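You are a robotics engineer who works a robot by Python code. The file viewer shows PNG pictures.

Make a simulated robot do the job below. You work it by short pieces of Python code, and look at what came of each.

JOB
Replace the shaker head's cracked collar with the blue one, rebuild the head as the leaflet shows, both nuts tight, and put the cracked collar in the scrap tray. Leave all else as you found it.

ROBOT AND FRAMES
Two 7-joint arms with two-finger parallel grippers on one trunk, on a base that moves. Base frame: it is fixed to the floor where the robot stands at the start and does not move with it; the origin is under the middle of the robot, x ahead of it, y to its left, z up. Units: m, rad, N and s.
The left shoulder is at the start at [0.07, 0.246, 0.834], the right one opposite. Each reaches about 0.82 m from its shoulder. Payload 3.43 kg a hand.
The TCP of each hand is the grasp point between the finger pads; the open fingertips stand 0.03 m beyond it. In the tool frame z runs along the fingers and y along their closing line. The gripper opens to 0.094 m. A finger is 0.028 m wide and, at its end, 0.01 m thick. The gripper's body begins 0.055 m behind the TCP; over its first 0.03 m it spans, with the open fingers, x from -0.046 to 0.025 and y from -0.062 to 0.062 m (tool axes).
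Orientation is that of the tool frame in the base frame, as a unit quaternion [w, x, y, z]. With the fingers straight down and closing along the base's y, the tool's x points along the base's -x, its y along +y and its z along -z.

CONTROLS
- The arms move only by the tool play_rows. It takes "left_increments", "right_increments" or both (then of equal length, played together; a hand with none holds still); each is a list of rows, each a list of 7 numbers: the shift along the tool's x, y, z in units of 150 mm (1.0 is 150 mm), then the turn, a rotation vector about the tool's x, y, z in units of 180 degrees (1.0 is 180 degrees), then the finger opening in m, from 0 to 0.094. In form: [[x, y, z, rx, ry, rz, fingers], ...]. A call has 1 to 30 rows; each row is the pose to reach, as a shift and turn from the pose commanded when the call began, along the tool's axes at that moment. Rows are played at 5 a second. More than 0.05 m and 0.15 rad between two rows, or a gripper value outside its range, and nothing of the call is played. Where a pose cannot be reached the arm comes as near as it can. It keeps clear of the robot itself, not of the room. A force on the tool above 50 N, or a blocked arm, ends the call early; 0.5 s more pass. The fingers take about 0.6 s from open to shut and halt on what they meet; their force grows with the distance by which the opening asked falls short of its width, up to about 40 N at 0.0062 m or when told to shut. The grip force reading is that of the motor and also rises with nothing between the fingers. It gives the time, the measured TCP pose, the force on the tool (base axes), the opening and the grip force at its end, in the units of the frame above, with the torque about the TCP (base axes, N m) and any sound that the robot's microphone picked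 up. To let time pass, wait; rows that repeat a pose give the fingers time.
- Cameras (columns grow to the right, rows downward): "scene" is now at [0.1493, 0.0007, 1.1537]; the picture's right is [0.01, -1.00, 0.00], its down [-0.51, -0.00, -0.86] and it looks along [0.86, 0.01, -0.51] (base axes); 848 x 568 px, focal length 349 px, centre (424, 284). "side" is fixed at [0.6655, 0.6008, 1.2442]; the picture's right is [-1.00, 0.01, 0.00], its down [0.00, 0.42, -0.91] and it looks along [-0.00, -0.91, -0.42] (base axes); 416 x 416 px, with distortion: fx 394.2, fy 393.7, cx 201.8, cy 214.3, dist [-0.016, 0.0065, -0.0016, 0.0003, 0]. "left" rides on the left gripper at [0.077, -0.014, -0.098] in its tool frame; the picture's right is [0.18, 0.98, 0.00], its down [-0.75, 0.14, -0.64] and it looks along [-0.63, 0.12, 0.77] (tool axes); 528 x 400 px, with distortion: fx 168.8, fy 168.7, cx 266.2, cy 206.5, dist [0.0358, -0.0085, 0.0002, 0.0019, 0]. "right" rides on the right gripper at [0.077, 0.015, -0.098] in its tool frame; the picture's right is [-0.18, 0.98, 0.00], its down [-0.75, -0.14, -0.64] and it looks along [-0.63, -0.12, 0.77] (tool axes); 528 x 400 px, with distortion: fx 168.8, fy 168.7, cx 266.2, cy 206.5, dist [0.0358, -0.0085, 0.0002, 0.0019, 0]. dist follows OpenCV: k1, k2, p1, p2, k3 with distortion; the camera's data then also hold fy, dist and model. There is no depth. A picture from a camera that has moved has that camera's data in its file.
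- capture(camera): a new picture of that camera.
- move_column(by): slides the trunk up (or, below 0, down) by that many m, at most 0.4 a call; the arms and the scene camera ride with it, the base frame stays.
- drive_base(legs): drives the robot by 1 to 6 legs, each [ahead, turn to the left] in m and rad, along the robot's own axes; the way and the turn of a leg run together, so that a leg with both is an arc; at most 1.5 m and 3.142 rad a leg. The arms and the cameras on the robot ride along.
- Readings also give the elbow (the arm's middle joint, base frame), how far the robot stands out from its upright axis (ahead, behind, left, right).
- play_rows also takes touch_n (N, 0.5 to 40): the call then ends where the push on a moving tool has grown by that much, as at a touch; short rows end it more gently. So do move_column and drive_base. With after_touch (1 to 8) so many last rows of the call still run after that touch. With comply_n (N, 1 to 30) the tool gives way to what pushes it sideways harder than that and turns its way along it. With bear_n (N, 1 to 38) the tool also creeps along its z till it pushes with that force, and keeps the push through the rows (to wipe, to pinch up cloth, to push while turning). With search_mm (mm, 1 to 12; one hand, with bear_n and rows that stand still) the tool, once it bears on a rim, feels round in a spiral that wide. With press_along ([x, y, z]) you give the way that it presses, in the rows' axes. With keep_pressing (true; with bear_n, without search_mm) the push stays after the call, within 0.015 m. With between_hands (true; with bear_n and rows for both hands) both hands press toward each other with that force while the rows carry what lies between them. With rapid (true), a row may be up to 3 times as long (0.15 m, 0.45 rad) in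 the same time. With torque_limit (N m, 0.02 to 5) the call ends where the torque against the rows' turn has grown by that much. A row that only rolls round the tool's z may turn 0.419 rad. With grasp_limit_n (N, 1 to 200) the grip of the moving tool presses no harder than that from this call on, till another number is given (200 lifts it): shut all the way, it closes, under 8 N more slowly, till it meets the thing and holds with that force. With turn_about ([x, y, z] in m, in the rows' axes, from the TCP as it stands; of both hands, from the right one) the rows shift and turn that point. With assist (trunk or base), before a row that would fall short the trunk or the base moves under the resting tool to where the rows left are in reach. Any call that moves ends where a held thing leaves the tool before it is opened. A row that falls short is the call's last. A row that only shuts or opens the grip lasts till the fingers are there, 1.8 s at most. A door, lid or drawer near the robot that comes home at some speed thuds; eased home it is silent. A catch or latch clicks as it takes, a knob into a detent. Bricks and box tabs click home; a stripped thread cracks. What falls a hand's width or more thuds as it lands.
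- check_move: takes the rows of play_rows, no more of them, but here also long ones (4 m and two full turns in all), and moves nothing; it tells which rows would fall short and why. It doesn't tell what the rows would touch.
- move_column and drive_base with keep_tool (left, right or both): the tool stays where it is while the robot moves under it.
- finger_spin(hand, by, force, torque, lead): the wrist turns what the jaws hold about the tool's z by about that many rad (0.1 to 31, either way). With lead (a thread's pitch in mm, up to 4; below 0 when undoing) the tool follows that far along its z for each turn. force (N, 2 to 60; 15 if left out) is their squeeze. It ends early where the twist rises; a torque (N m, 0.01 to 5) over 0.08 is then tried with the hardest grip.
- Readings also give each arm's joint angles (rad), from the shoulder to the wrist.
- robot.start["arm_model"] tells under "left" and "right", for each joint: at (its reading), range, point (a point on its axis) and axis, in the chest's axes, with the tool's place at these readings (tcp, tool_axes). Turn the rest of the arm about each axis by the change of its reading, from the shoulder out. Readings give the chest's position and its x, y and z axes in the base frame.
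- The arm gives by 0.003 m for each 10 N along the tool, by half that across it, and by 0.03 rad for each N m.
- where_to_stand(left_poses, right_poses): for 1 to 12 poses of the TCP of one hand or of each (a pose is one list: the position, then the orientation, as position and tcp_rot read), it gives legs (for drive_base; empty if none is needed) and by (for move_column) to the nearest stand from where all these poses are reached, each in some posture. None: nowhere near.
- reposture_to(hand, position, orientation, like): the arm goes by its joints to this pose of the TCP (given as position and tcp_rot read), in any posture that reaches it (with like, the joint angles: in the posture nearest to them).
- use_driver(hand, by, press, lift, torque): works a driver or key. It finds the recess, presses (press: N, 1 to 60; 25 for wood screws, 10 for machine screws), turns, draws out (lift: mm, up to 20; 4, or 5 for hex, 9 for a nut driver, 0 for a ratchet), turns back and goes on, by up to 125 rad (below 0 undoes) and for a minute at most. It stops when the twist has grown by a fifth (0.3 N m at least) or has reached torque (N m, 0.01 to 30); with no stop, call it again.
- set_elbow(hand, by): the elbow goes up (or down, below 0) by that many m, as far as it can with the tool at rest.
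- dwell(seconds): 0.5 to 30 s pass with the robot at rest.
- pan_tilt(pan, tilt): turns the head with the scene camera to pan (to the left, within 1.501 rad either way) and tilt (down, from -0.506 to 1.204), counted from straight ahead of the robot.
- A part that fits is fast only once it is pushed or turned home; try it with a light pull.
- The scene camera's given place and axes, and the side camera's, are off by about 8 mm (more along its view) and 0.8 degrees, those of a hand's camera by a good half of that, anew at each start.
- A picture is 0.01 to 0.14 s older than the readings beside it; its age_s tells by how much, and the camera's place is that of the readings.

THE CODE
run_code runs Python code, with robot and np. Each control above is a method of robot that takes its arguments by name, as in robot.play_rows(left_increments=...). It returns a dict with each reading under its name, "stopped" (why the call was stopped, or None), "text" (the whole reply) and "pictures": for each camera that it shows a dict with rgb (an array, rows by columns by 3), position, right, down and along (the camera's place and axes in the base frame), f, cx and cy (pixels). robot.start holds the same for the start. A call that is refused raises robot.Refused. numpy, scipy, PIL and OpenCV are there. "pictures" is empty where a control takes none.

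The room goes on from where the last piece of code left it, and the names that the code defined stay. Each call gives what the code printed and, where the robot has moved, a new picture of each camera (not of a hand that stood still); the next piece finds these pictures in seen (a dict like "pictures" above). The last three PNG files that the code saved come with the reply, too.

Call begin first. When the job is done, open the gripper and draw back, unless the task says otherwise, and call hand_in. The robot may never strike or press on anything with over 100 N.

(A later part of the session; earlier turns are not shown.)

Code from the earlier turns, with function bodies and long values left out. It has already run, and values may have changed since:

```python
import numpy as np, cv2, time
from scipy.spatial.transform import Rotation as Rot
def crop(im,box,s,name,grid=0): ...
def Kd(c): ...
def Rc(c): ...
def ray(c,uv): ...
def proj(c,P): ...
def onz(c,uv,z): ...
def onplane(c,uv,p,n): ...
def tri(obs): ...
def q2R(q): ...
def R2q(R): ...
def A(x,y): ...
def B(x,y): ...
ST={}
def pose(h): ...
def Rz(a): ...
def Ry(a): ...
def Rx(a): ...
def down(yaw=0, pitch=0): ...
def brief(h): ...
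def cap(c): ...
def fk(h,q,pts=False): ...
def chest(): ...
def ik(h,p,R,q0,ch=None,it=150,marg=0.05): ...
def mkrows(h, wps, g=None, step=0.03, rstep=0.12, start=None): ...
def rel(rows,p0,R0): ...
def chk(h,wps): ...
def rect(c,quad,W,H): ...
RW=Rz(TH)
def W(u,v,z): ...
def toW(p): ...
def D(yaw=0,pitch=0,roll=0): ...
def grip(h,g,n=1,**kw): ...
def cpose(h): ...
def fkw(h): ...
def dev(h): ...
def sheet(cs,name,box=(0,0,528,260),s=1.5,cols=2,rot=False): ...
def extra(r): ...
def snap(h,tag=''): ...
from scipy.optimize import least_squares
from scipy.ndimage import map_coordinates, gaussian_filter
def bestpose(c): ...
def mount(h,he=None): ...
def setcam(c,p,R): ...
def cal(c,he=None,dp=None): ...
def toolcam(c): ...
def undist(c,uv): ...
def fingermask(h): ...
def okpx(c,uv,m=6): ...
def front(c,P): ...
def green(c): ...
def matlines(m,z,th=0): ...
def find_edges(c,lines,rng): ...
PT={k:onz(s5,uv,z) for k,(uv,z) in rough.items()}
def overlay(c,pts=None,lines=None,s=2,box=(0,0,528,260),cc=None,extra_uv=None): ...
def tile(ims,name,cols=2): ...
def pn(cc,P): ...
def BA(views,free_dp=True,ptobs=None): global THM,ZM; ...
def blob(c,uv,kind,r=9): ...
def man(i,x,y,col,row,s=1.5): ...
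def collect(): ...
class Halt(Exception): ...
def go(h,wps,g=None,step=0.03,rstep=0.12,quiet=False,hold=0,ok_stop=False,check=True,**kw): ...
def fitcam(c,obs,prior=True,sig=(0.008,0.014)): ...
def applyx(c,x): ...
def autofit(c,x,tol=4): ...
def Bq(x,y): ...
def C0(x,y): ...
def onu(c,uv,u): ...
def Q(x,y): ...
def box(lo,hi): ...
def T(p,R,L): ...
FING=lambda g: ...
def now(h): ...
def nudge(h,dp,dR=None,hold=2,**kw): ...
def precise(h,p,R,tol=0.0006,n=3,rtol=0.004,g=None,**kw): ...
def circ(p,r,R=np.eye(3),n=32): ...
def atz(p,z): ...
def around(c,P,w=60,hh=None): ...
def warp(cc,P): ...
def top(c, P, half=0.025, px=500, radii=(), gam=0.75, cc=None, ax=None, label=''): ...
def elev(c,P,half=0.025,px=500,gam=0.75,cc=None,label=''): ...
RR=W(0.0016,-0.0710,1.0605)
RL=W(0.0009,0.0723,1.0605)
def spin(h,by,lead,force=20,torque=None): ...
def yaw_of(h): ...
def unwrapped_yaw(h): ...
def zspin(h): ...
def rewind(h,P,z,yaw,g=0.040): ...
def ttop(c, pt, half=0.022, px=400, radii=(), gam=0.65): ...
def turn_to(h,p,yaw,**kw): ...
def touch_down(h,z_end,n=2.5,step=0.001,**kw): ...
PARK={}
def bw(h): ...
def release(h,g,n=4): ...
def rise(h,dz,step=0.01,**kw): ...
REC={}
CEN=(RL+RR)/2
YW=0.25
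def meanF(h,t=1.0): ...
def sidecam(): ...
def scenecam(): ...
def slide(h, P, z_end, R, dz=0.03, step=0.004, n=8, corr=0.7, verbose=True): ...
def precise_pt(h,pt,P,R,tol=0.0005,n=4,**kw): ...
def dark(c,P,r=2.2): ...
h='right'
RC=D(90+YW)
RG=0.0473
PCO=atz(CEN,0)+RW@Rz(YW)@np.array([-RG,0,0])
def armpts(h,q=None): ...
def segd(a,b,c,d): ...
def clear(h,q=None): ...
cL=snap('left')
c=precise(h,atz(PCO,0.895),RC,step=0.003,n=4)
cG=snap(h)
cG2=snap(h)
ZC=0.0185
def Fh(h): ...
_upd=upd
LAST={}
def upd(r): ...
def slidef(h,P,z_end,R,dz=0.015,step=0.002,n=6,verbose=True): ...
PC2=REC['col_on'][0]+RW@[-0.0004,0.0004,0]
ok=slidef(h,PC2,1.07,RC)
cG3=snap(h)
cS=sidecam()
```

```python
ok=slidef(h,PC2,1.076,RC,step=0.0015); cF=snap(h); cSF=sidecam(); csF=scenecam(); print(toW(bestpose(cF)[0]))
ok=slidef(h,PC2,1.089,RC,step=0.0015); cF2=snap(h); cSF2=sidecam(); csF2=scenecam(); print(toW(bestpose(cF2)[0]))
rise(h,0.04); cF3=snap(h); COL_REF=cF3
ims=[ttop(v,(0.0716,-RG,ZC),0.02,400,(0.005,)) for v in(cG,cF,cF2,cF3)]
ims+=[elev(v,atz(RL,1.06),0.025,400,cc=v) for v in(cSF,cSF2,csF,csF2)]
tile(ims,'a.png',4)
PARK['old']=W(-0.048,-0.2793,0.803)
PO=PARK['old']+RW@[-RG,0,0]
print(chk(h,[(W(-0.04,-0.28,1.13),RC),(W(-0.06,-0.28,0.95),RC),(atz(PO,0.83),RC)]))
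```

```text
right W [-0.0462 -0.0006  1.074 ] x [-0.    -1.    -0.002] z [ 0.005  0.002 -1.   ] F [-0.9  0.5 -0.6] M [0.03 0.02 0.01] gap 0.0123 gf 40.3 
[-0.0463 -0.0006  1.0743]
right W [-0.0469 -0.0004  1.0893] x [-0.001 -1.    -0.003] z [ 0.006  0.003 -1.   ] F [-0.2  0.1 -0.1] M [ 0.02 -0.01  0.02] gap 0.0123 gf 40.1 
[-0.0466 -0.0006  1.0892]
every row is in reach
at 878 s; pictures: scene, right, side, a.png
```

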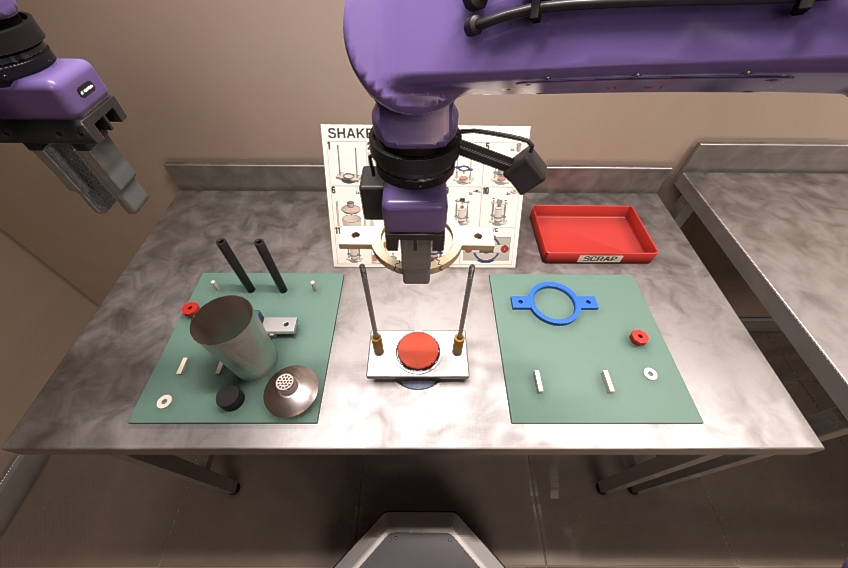

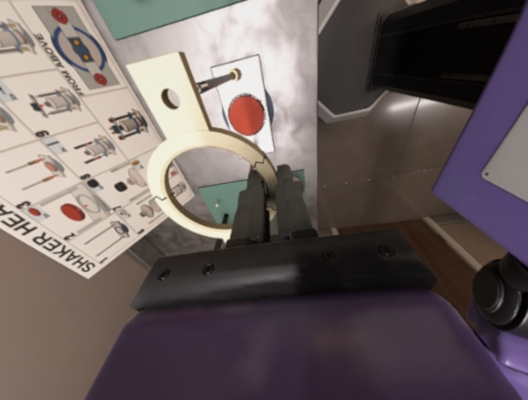

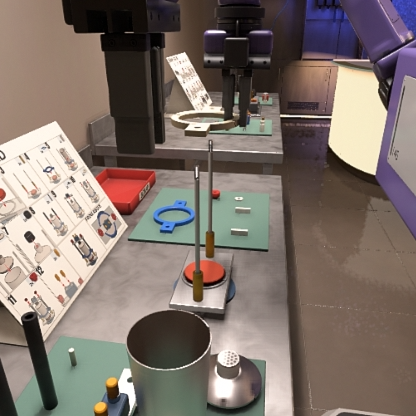

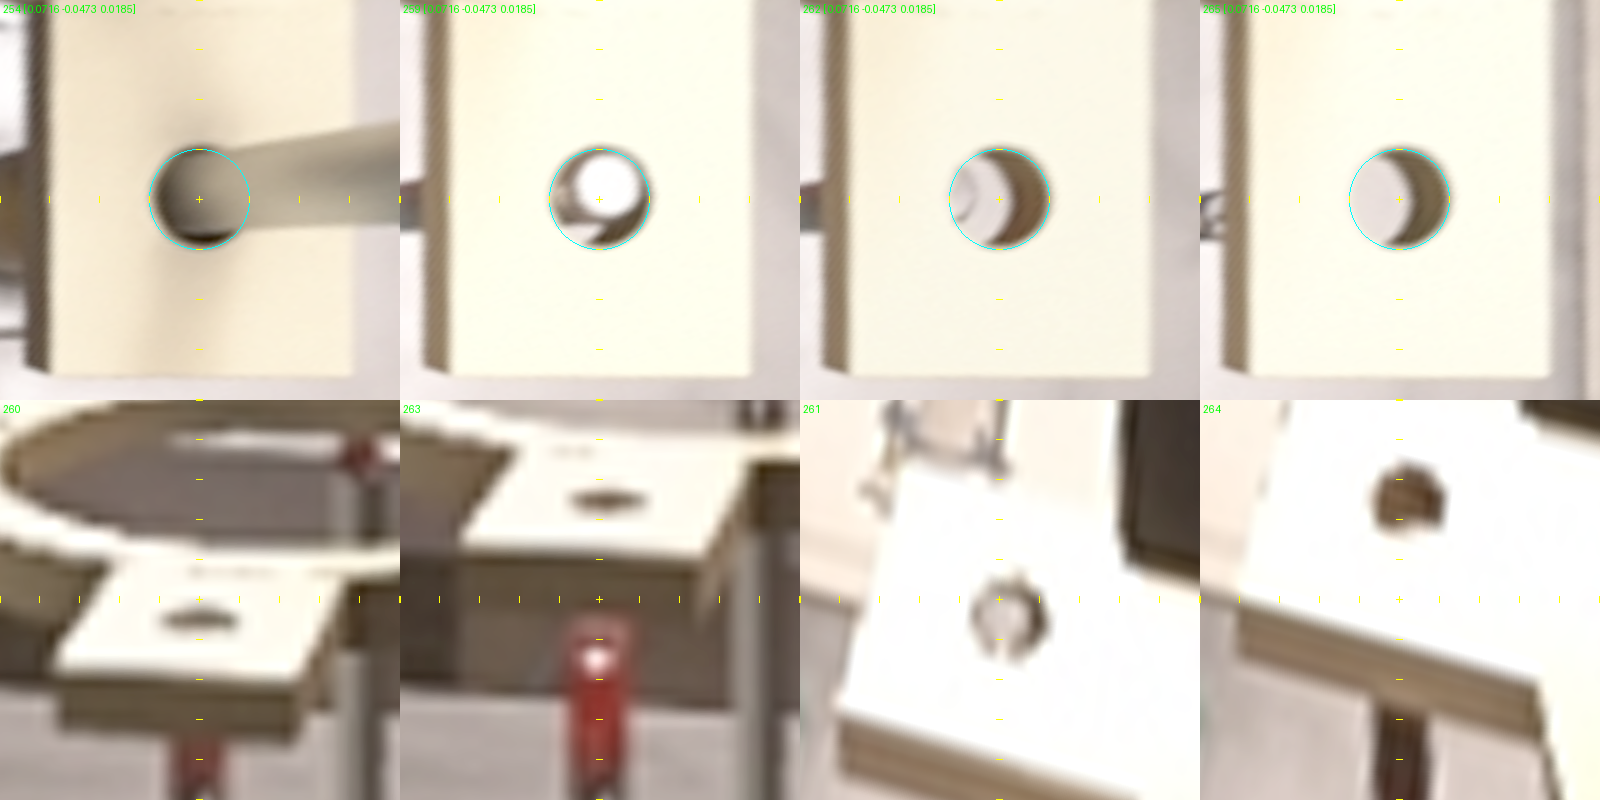

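```python
go(h,[(W(-0.04,-0.28,1.13),RC),(W(-0.06,-0.28,0.95),RC),(atz(PO,0.86),RC)],step=0.02,quiet=True)
c=precise(h,atz(PO,0.838),RC,step=0.006)
r=touch_down(h,0.822,n=1.8,step=0.0007); assert r['stopped']
print(meanF(h))
c=snap(h); REC['old']=bestpose(c); print(toW(REC['old'][0]))
assert REC['old'][0][2]<0.834
release(h,0.028); c1=snap(h)
rise(h,0.05,step=0.006,touch_n=3); c2=snap(h)
BC=(PT['hole1']+PT['hole2'])/2; d=toW(PT['hole1'])-toW(PT['hole2']); YB=np.degrees(np.arctan2(-d[0],d[1])); print(toW(BC),YB)
RB=D(90+YB); PB=BC+RW@Rz(YB)@np.array([-RG,0,0])
go(h,[(atz(PB,0.89),RB)],quiet=True)
c=precise(h,atz(PB,0.85),RB,step=0.008)
tile([ttop(c1,(0,-RG,ZC),0.1,700,(0.043,0.054)),top(c,atz(BC,0.799),0.1,700,(0.043,0.054)),top(c,atz(PT['hole2'],0.799),0.02,700,(0.005,))],'a.png',2)
```

```text
right at [-0.0966 -0.2781  0.8384] err mm [-1.3  1.2  0.4] mrad [ 2.2 -0.8 -6.4] F [-0.2  0.8  0.1]
   >> stopped in row 16 (right hand): the force on the tool changed by as much as was asked; the commanded pose now lies on the row's line, as far along as the tool got
right W [-0.0969 -0.2789  0.8297] x [-0.001 -1.    -0.004] z [ 0.003  0.004 -1.   ] F [-1.6  0.2  0.8] M [-0.   -0.04 -0.02] gap 0.0123 gf 40.1 | STOP
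[-0.4029 -0.1377  0.51  ]
[-0.0967 -0.2795  0.8298]
right W [-0.0962 -0.2792  0.8295] x [-0.    -1.    -0.002] z [-0.004  0.002 -1.   ] F [-0.1  0.5 -1.1] M [-0.01  0.04  0.02] gap 0.0283 gf 0.1 
[ 0.1278 -0.2861  0.7993] 0.01513571958165488
right at [ 0.0787 -0.2871  0.8502] err mm [-1.8 -0.9  0.2] mrad [-8.3  6.1  7.5] F [ 0.8 -1.   0.9]
at 901 s; pictures: scene, right, side, a.png
```

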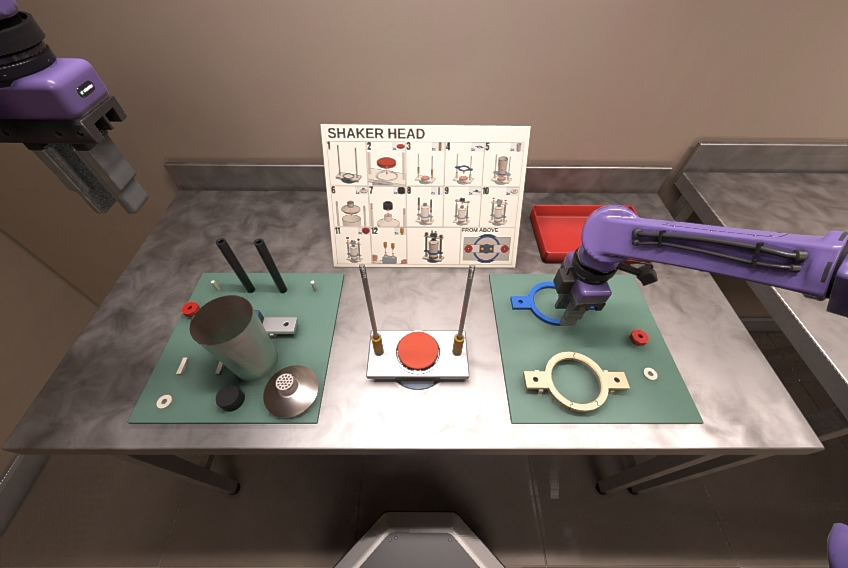

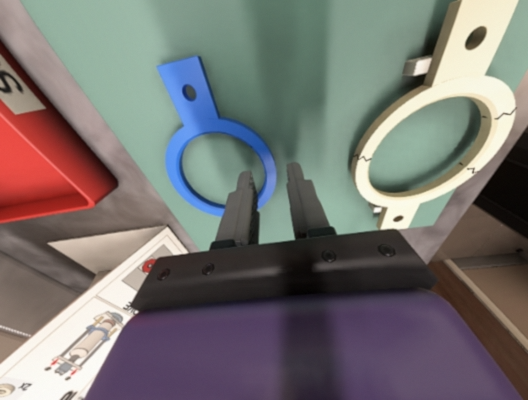

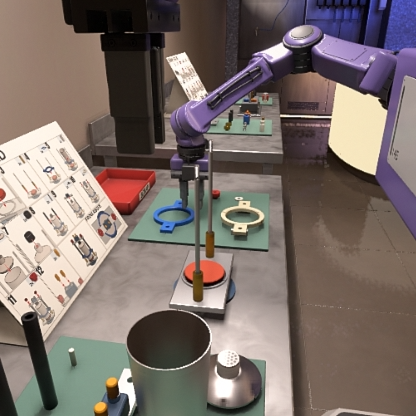

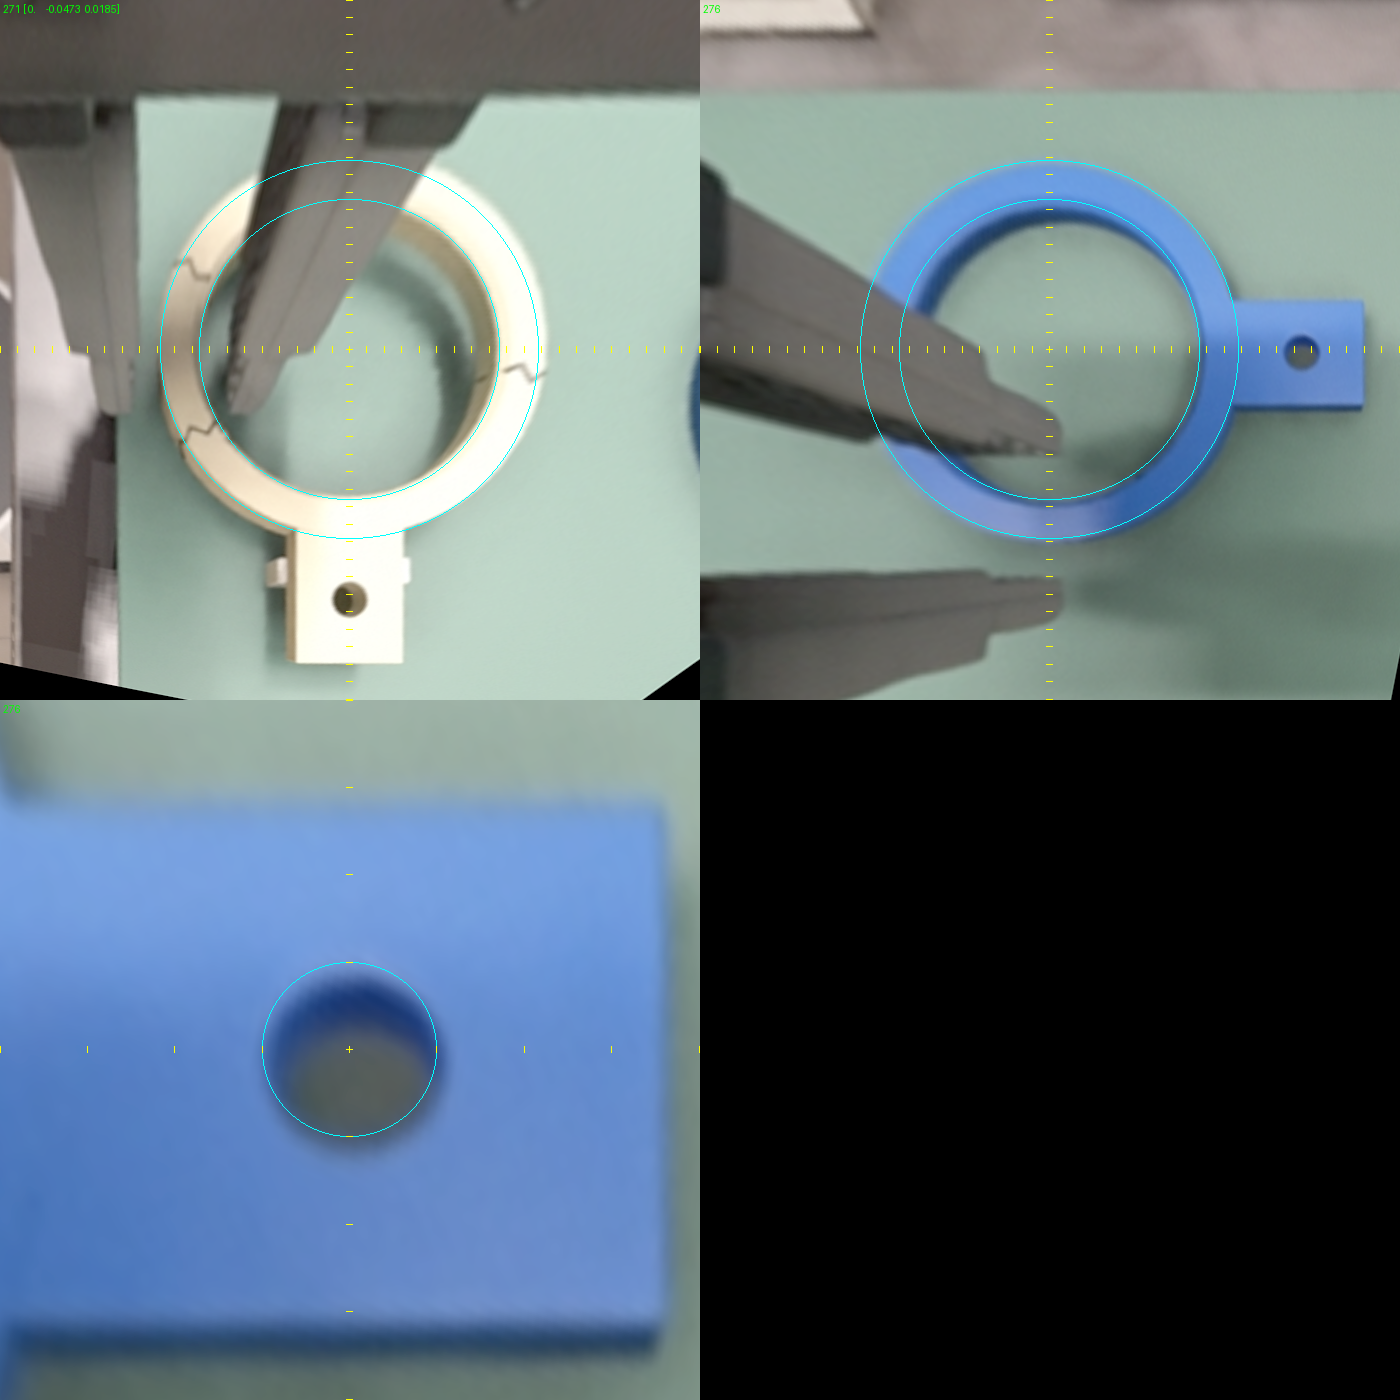

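```python
PB=PB+RW@[-0.0006,0,0]
c=precise(h,atz(PB,0.824),RB,step=0.005,n=4)
r=touch_down(h,0.814,n=1.8,step=0.0007); assert r['stopped']
c=snap(h); print(toW(bestpose(c)[0]))
assert now(h)[0][2]<0.820
go(h,(cpose(h)[0]+[0,0,0.0003],None),g=0.018,hold=3,check=False)
grip(h,0.0,n=2,grasp_limit_n=40); print(meanF(h))
cG=snap(h); print(toW(bestpose(cG)[0]))
rise(h,0.01,step=0.002,touch_n=6,hold=2); bw(h)
rise(h,0.06); cG2=snap(h); cS=sidecam()
tile([ttop(v,(0,-RG,ZC),0.1,600,(0.043,0.054)) for v in(cG2,COL_REF)]+[crop(cS,(130,130,250,250),5,None)]+[ttop(v,(0.0716,-RG,ZC),0.02,600,(0.005,)) for v in(cG2,COL_REF)],'a.png',3)
```

```text
right at [ 0.0797 -0.2872  0.8238] err mm [-0.2 -1.1 -0.2] mrad [ 2.4 -1.8 -1.9] F [0.7 0.3 0.1]
   >> stopped in row 13 (right hand): the force on the tool changed by as much as was asked; the commanded pose now lies on the row's line, as far along as the tool got
right W [ 0.0797 -0.2881  0.8179] x [-0.002 -1.    -0.002] z [ 0.002  0.002 -1.   ] F [ 0.6  0.6 -0.7] M [0.02 0.02 0.  ] gap 0.0283 gf 0.0 | STOP
[ 0.0801 -0.2877  0.8181]
right W [ 0.0809 -0.2868  0.8173] x [-0.002 -1.    -0.002] z [ 0.001  0.002 -1.   ] F [-0.4 -0.7  0.3] M [-0.02 -0.    0.02] gap 0.0184 gf 0.1 
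    meas-cmd mm [ 2.   1.6 -1. ] mrad [0. 0. 0.]  fk-cmd [ 1.3  0.2 -0.9] q [ 1.86  0.82  0.82  1.64 -1.04 -1.22 -0.55] elb [-0.16 -0.45  1.17] chest z 1.1298
right W [ 0.0815 -0.2868  0.8176] x [ 0.005 -1.    -0.002] z [ 0.002  0.002 -1.   ] F [-0.7  0.2 -0.2] M [ 0.01  0.02 -0.06] gap 0.0122 gf 39.3 
[-0.069   0.0494  0.49  ]
[ 0.0816 -0.2864  0.8176]
right W [ 0.0799 -0.2859  0.8276] x [ 0.006 -1.    -0.003] z [-0.     0.003 -1.   ] F [ 0.4 -0.3 -0.8] M [0.03 0.   0.01] gap 0.0122 gf 39.8
at 915 s; pictures: scene, right, side, a.png
```

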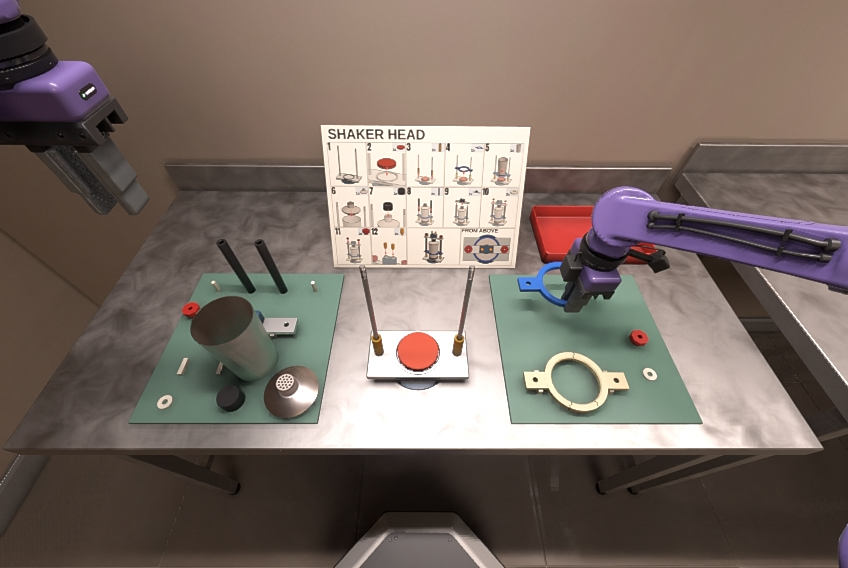

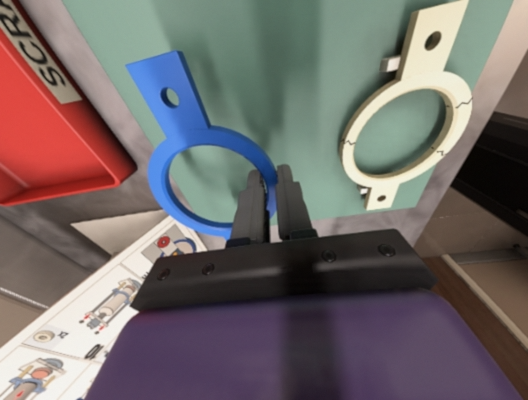

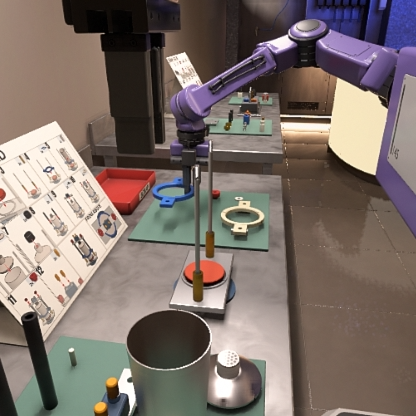

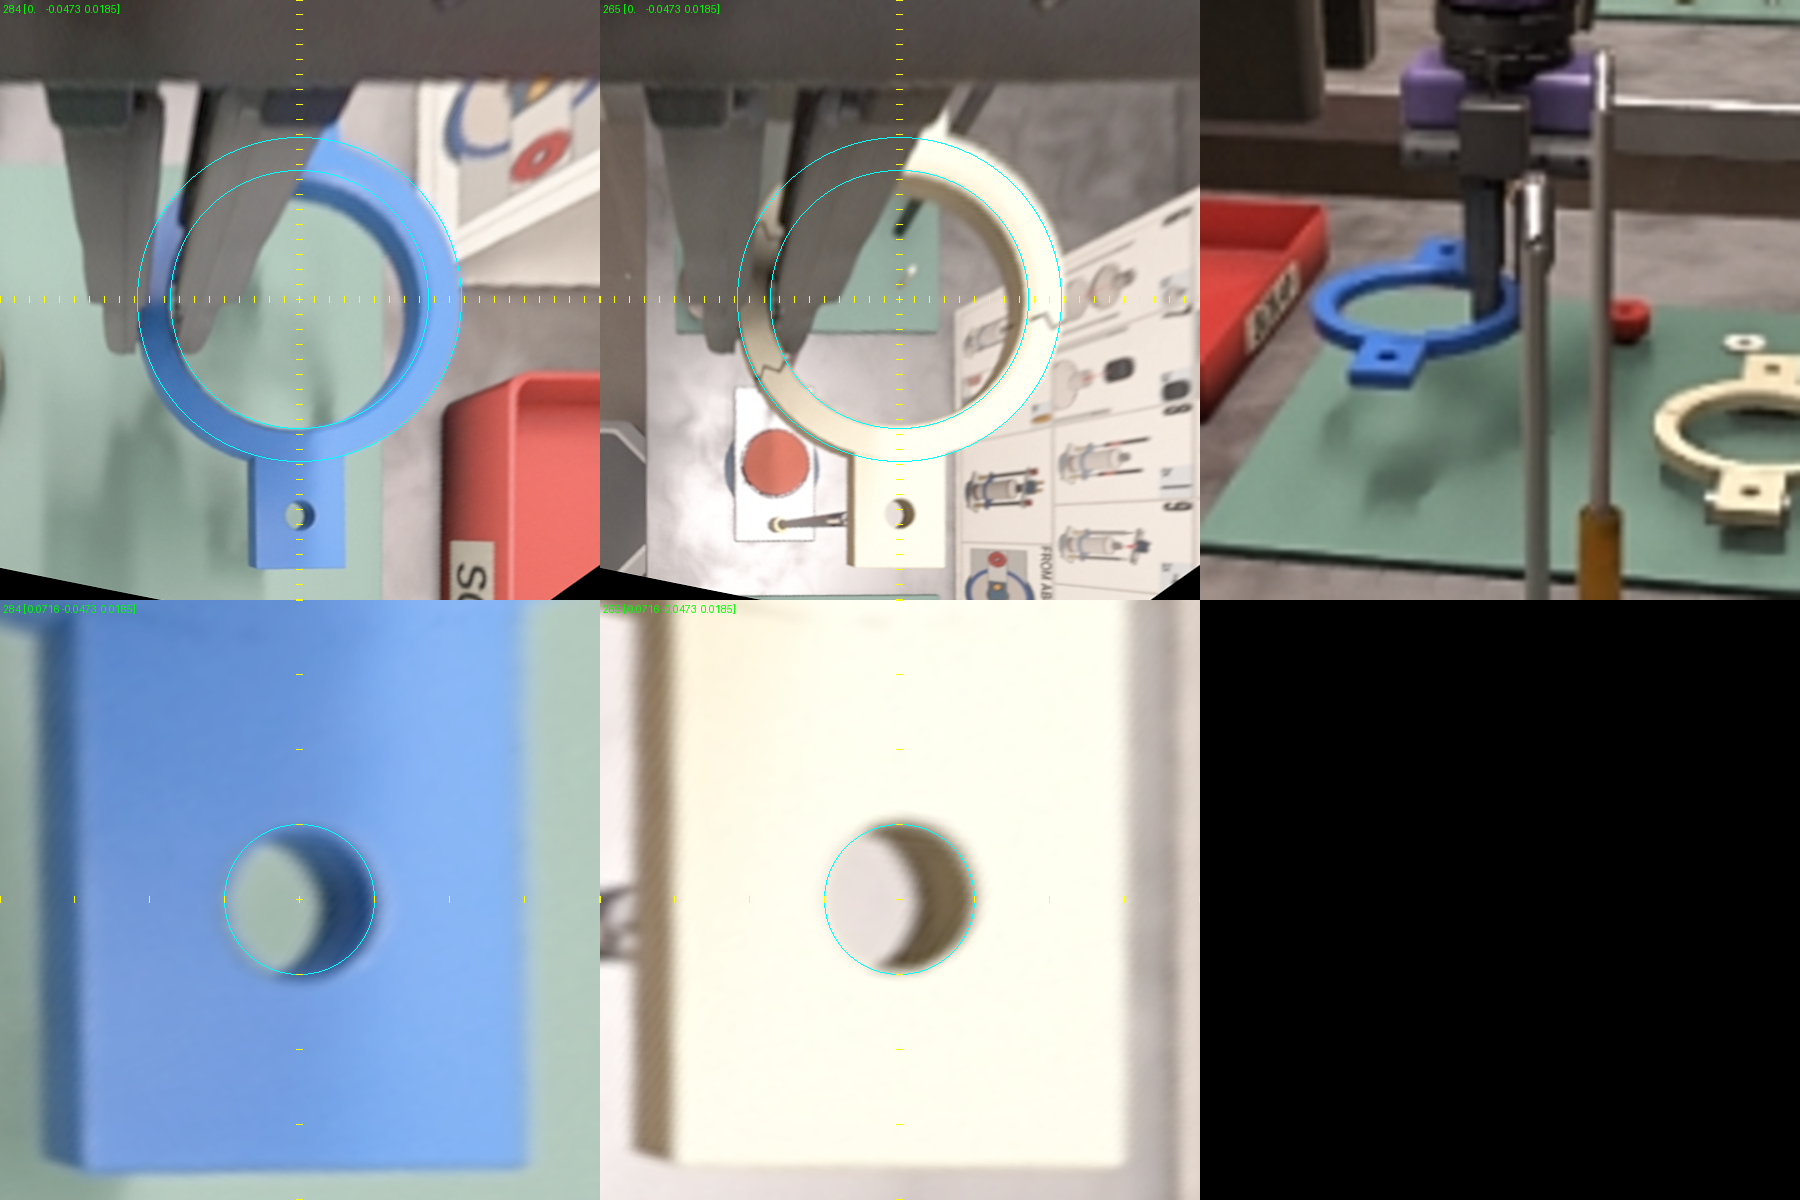

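```python
go(h,[(W(0.03,-0.28,1.0),RC),(W(-0.03,-0.26,1.13),RC),(atz(PCO,1.13),RC)],step=0.02,quiet=True)
c=precise(h,atz(PCO,1.097),RC,step=0.006,n=4)
go('left',[(W(0.06,0.25,1.15),D(0)),(W(0.06,0.185,1.10),D(0))],g=0.06,step=0.015,hold=2,touch_n=4)
cH=snap('right'); cL=snap('left'); cS=sidecam(); cs_=scenecam()
def blueness(c):
    a=c['rgb'].astype(float); return (a[...,2]-a[...,0])/(a.sum(2)/3+30)
DIM=dict(ri=0.0432,ro=0.0542,w=0.015,L=0.0896,s=0.0717,rh=0.005,t=0.009)
def collar_pts(d):
    P=[];N=[]
    for a in np.radians(np.arange(0,360,6)):
        n=np.array([np.cos(a),np.sin(a)]); P.append(n*d['ri']);N.append(-n)
        if abs(n[0])>0.42: P.append(n*d['ro']);N.append(n)
    for s in(1,-1):
        for v in np.linspace(0.06,0.086,8):
            for k in(1,-1): P.append([k*d['w'],s*v]);N.append([k,0])
        for u in np.linspace(-0.011,0.011,7): P.append([u,s*d['L']]);N.append([0,s])
    return np.array(P),np.array(N)
def sil(cc,p,R,d):
    P,N=collar_pts(d); T_=p+np.c_[P,np.zeros(len(P))]@R.T; N3=np.c_[N,np.zeros(len(P))]@R.T
    side=((cc['position']-T_)*N3).sum(1)>0
    E=T_-side[:,None]*d['t']*R[:,2]
    uv=proj(cc,E); tg=proj(cc,E+np.cross(R[:,2],N3)*1e-3)-uv; n=np.c_[-tg[:,1],tg[:,0]]; n/=np.linalg.norm(n,axis=1)[:,None]
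    out=proj(cc,E+N3*1e-3)-uv; n*=np.sign((n*out).sum(1))[:,None]
    return uv,n,front(cc,E)
def sil_obs(cc,p,R,d,rng=3.5):
    g=blueness(cc); uv,n,ok=sil(cc,p,R,d); out={}; s=np.arange(-rng,rng+.01,0.25); H,Wd=g.shape; lum=cc['rgb'].astype(float).mean(2)
    for i in np.where(ok)[0]:
        if not(5<uv[i,0]<Wd-5 and 5<uv[i,1]<H-5): continue
        xy=(uv[i]+s[:,None]*n[i]).T[::-1]; a=cc['rgb'].astype(float)
        pr=map_coordinates(a[...,2]-a[...,0],xy,order=1); pg=map_coordinates(g,xy,order=1); pl=map_coordinates(lum,xy,order=1)
        if not(pg[:4].mean()>0.45 and pg[-4:].mean()<0.12 and pl[-4:].mean()>95): continue
        pr=-map_coordinates(a[...,0],xy,order=1); hi,lo=pr[4:10].max(),pr[-4:].mean()
        if hi-lo<25: continue
        k=np.where((pr[:-1]>(lo+hi)/2)&(pr[1:]<=(lo+hi)/2))[0]
        if len(k)!=1: continue
        k=k[0]; out[i]=uv[i]+n[i]*(s[k]+0.25*(pr[k]-(lo+hi)/2)/(pr[k]-pr[k+1]))
    return out
def fit_collar(cams,p,R,d,wts=None):
    wts=wts or [1]*len(cams)
    for it in range(3):
        obs=[sil_obs(cc,p,R,d) for cc in cams]
        def f(x):
            pp=p+x[:3]; RR_=Rot.from_rotvec(x[3:6]).as_matrix()@R; r=[]
            for j,(cc,o) in enumerate(zip(cams,obs)):
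                if not o: continue
                uv,n,_=sil(cc,pp,RR_,d); I=list(o); r.append(wts[j]*(((np.array([o[i] for i in I])-uv[I])*n[I]).sum(1)-x[6+j]))
            return np.r_[np.concatenate(r),x[6:]*3]
        s=least_squares(f,np.zeros(6+len(cams)),loss='soft_l1',f_scale=0.4,x_scale=[1e-3]*3+[1e-2]*3+[1]*len(cams))
        p=p+s.x[:3]; R=Rot.from_rotvec(s.x[3:6]).as_matrix()@R
    print('n',[len(o) for o in obs],'rms',np.sqrt(np.mean(s.fun**2)).round(2),'bias',s.x[6:].round(2))
    return p,R,obs
pm,Rm=bestpose(cH)
p0=pm+Rm@[0,-RG,0.02]; R0=RW@Rz(YW)
def report(p,R):
    print(' centre',toW(p),'rot mrad',(RW.T@Rot.from_matrix(R@R0.T).as_rotvec()*1000).round(1),' holes-rods mm L',(RW.T@(p+R@[0,0.0717,0]-RL)*1000).round(1),'R',(RW.T@(p+R@[0,-0.0717,0]-RR)*1000).round(1))
pc,Rcol,obs=fit_collar([cal(cH)],p0,R0,DIM); report(pc,Rcol); print(' in tool',Rm.T@(pc-pm))
pl,Rl,obsl=fit_collar([cal(cL)],pc,Rcol,DIM); report(pl,Rl)
pa,Ra,obsa=fit_collar([cal(cH),cal(cL),cS,cs_],pc,Rcol,DIM,[1,1,0.5,0.5]); report(pa,Ra)
tile([overlay(cH,None,None,3.5,(100,30,320,250),extra_uv=list(obs[0].values())),overlay(cL,None,None,3.5,(20,20,240,240),extra_uv=list(obsl[0].values()))],'a.png')
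```

```text
right at [-0.0466  0.0007  1.0966] err mm [-0.6  0.2 -0.4] mrad [-2.4  2.9  2.3] F [ 0.4 -0.  -0.8]
left W [0.0609 0.1825 1.099 ] x [-1.    -0.004  0.003] z [-0.003  0.004 -1.   ] F [-0.2 -0.   0.2] M [0.02 0.03 0.03] gap 0.0599 gf 0.0 
    meas-cmd mm [ 0.7 -2.7 -1. ] mrad [3.8 2.3 3.9]  fk-cmd [ 1.3 -2.5 -0.6] q [ 2.35  0.69  1.02  1.66 -0.41 -1.86  1.4 ] elb [-0.19  0.4   1.29] chest z 1.1294
n [82] rms 0.51 bias [0.06]
 centre [-0.0006  0.001   1.0776] rot mrad [-9.9  8.8 14.3]  holes-rods mm L [-2.8  0.4 16.4] R [-0.8  0.3 17.8]
 in tool [ 0.     -0.0464  0.0189]
n [24] rms 0.21 bias [0.04]
 centre [-0.0002  0.0009  1.0782] rot mrad [-29.4  24.8   9. ]  holes-rods mm L [-2.1  0.2 15.6] R [-0.8  0.2 19.8]
n [83, 25, 66, 81] rms 0.46 bias [-0.02  0.03  0.05 -0.12]
 centre [-0.0002  0.001   1.0775] rot mrad [-13.1  15.1  10.4]  holes-rods mm L [-2.2  0.4 16.1] R [-0.8  0.3 18. ]
at 933 s; pictures: scene, right, left, side, a.png
```

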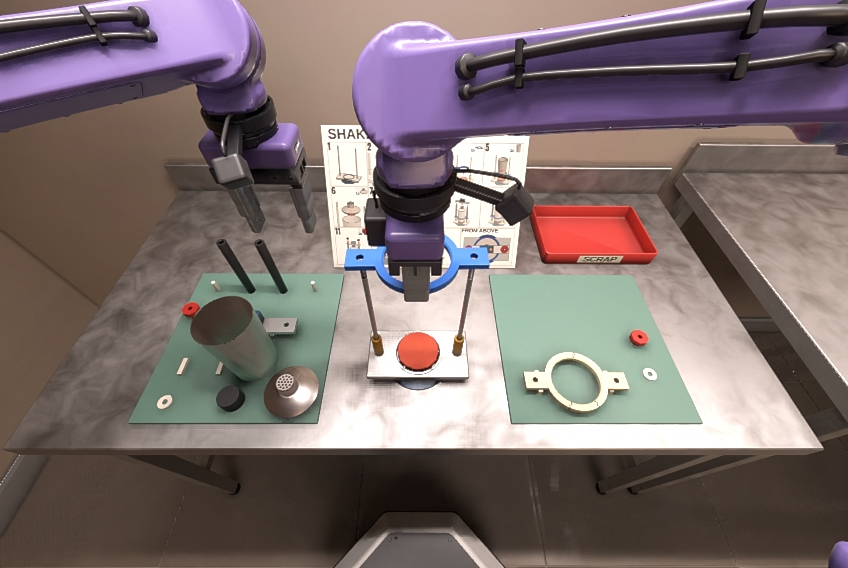

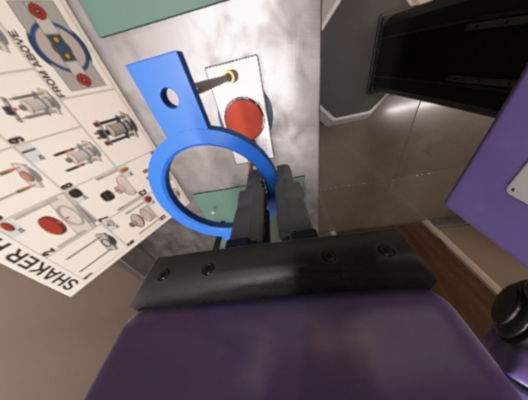

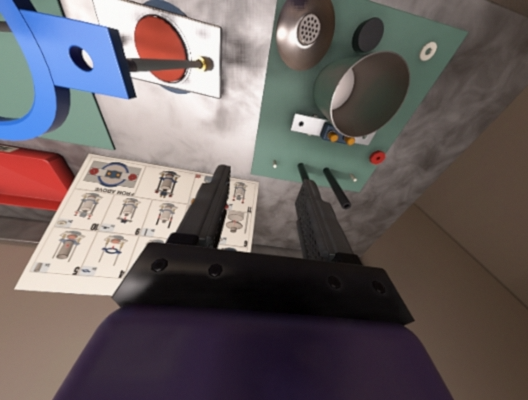

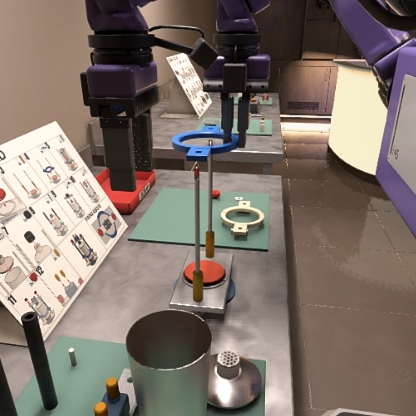

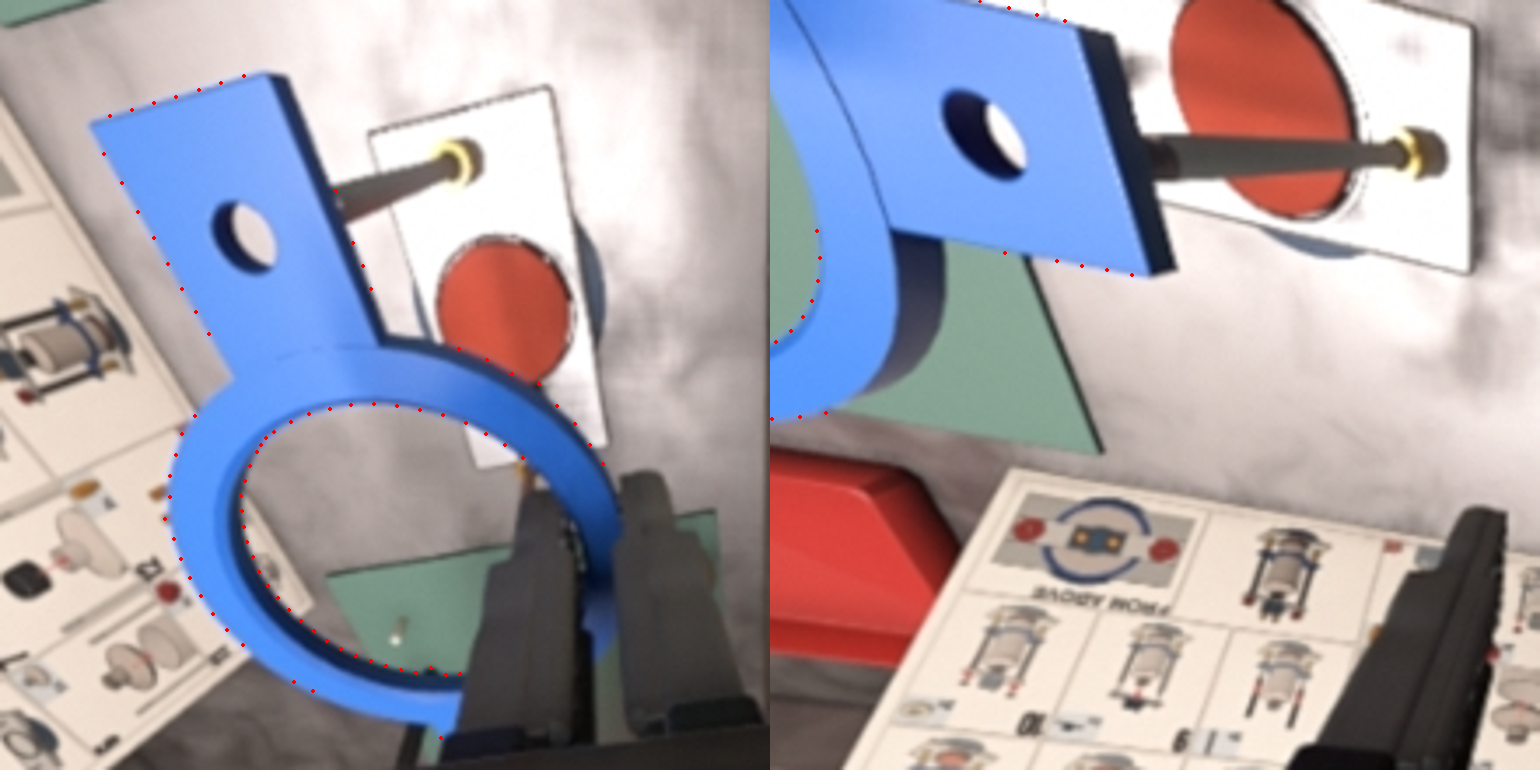

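```python
def measure_collar(p,R):
    cH=snap('right'); cL=snap('left'); cS=sidecam(); cs_=scenecam()
    pa,Ra,_=fit_collar([cal(cH),cal(cL),cS,cs_],p,R,DIM,[1,1,0.5,0.5]); report(pa,Ra)
    return pa,Ra,(cH,cL,cS,cs_)
def correct(pa,Ra,dz=0,k=1.0):
    e=CEN-pa; e[2]=0; a=-(RW.T@Rot.from_matrix(Ra@R0.T).as_rotvec())[2]
    dR=Rot.from_rotvec([0,0,a*k]).as_matrix(); p,R=cpose(h); pm,_=now(h)
    dp=e*k+(dR@(pm-pa)-(pm-pa))+[0,0,dz]
    go(h,(p+dp,dR@R),step=0.002,hold=3,quiet=True,check=False,touch_n=2.5)
    return pa+e*k+[0,0,dz],dR@Ra
pa,Ra=correct(pa,Ra,-0.007)
pa,Ra,cams=measure_collar(pa,Ra)
def show_holes(cams,pa,Ra):
    cH,cL,cS,cs_=cams; zl=(pa+Ra@[0,0.0717,0])[2]; zr=(pa+Ra@[0,-0.0717,0])[2]
    tile([top(cH,atz(RR,zr),0.02,400,(0.005,)),top(cH,atz(RR,1.0575),0.02,400,(0.004,)),top(cL,atz(RL,zl),0.02,400,(0.005,)),top(cL,atz(RL,1.0575),0.02,400,(0.004,)),elev(cS,atz(RL,1.06),0.025,400,cc=cS),elev(cs_,atz(RL,1.06),0.025,400,cc=cs_),elev(cs_,atz(RR,1.06),0.025,400,cc=cs_),elev(cL,atz(RL,1.05),0.025,400)],'a.png',4)
show_holes(cams,pa,Ra)
```

```text
n [80, 27, 62, 81] rms 0.42 bias [ 0.03  0.23 -0.18 -0.16]
 centre [0.0016 0.0004 1.0715] rot mrad [1.3 5.3 8. ]  holes-rods mm L [-0.2 -0.2 11. ] R [ 0.9 -0.3 10.9]
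at 934 s; pictures: scene, right, side, a.png
```

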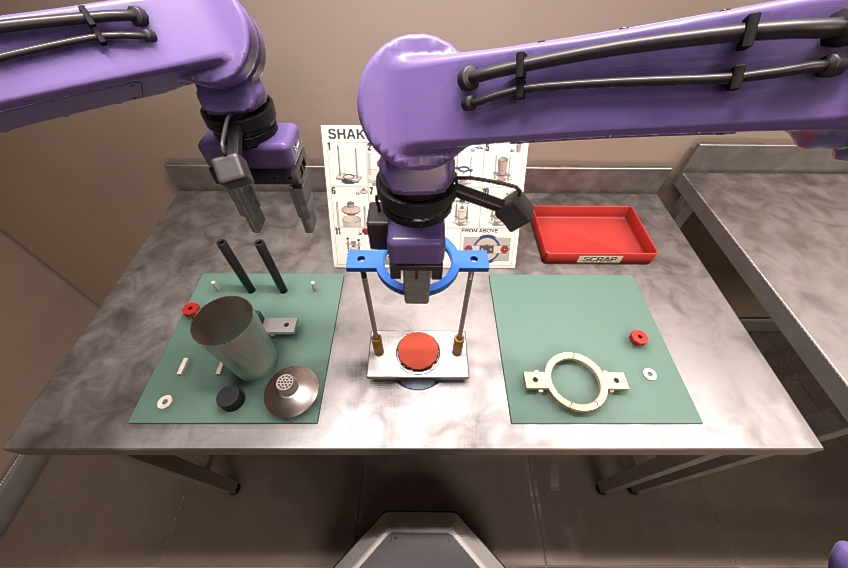

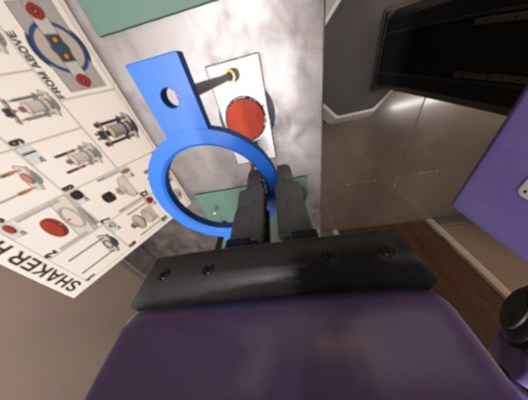

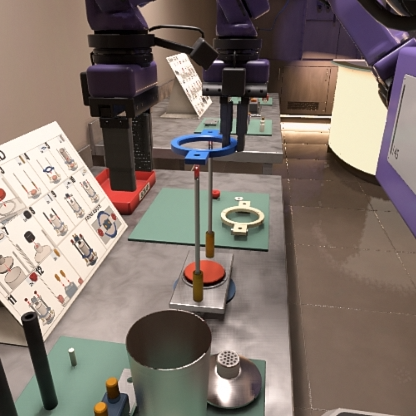

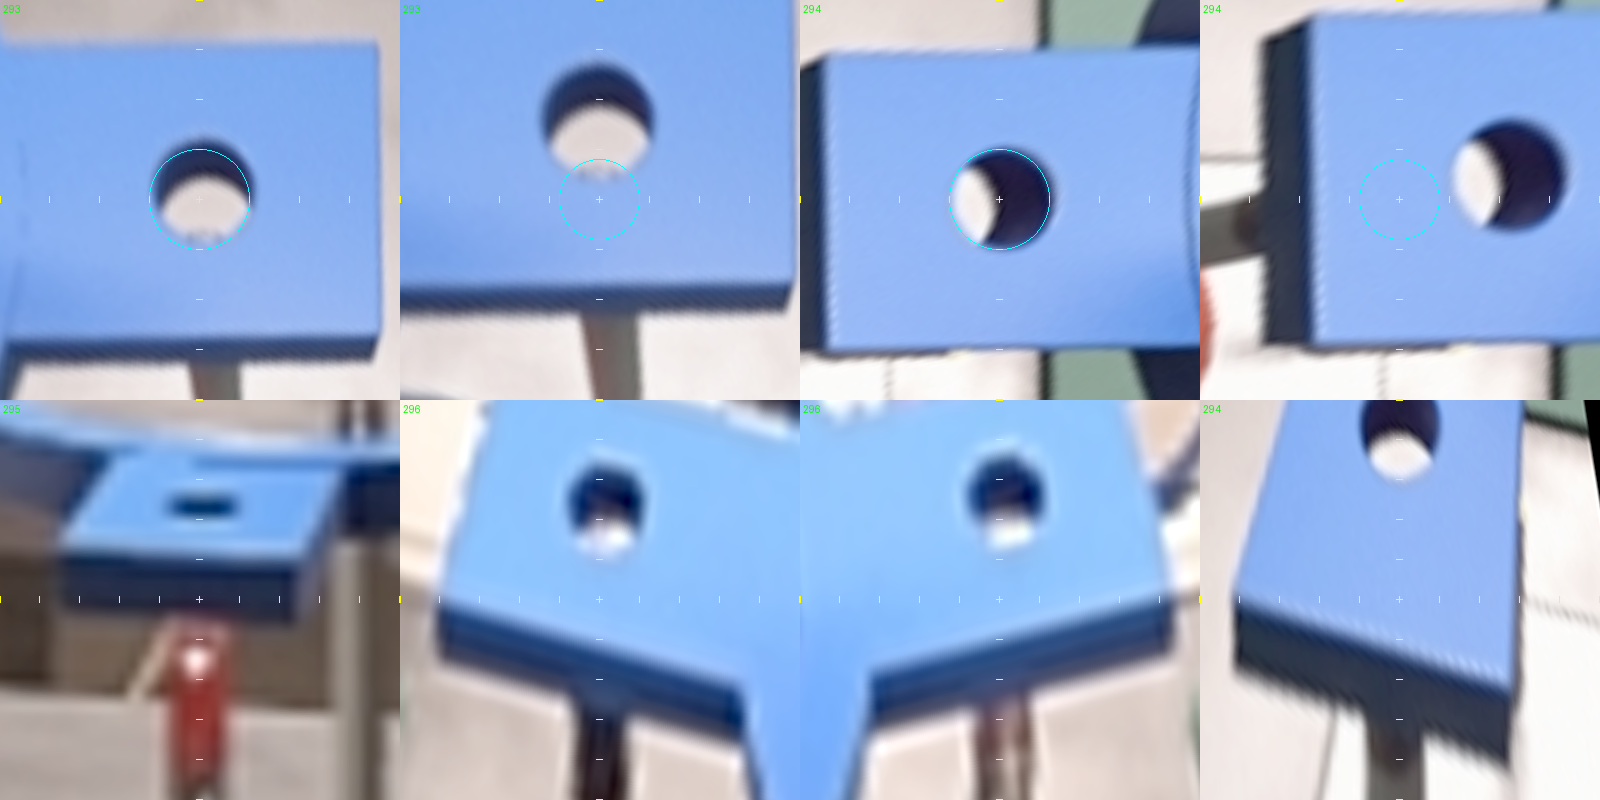

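```python
pa,Ra=correct(pa,Ra,-0.002)
pa,Ra,cams=measure_collar(pa,Ra)
eL=RW.T@(pa+Ra@[0,0.0717,0]-RL); eR=RW.T@(pa+Ra@[0,-0.0717,0]-RR)
if max(np.hypot(*eL[:2]),np.hypot(*eR[:2]))>0.0008:
    pa,Ra=correct(pa,Ra,0,0.7); pa,Ra,cams=measure_collar(pa,Ra)
    eL=RW.T@(pa+Ra@[0,0.0717,0]-RL); eR=RW.T@(pa+Ra@[0,-0.0717,0]-RR)
if max(np.hypot(*eL[:2]),np.hypot(*eR[:2]))<0.0011:
    z0=now(h)[0][2]
    r=touch_down(h,cpose(h)[0][2]-0.013,n=2.0,step=0.0006,hold=2); print(meanF(h))
    pa,Ra,cams=measure_collar(pa+[0,0,now(h)[0][2]-z0],Ra)
show_holes(cams,pa,Ra)
```

```text
n [83, 33, 64, 77] rms 0.49 bias [ 0.07  0.11 -0.04 -0.15]
 centre [0.0017 0.001  1.0691] rot mrad [5.9 9.7 1.1]  holes-rods mm L [0.4 0.4 9. ] R [0.5 0.4 8.2]
right W [-0.0458  0.0003  1.0747] x [-0.011 -1.    -0.007] z [ 0.003  0.007 -1.   ] F [-0.5 -0.2 -1.2] M [0.   0.06 0.02] gap 0.0122 gf 39.9 
[-0.2712  0.0463 -0.49  ]
n [85, 41, 40, 77] rms 0.42 bias [-0.01  0.14 -0.16 -0.16]
 centre [0.0014 0.0005 1.056 ] rot mrad [ 1.1  8.1 -2.8]  holes-rods mm L [ 0.4 -0.1 -4.4] R [-0.1 -0.2 -4.6]
at 941 s; pictures: scene, right, side, a.png
```

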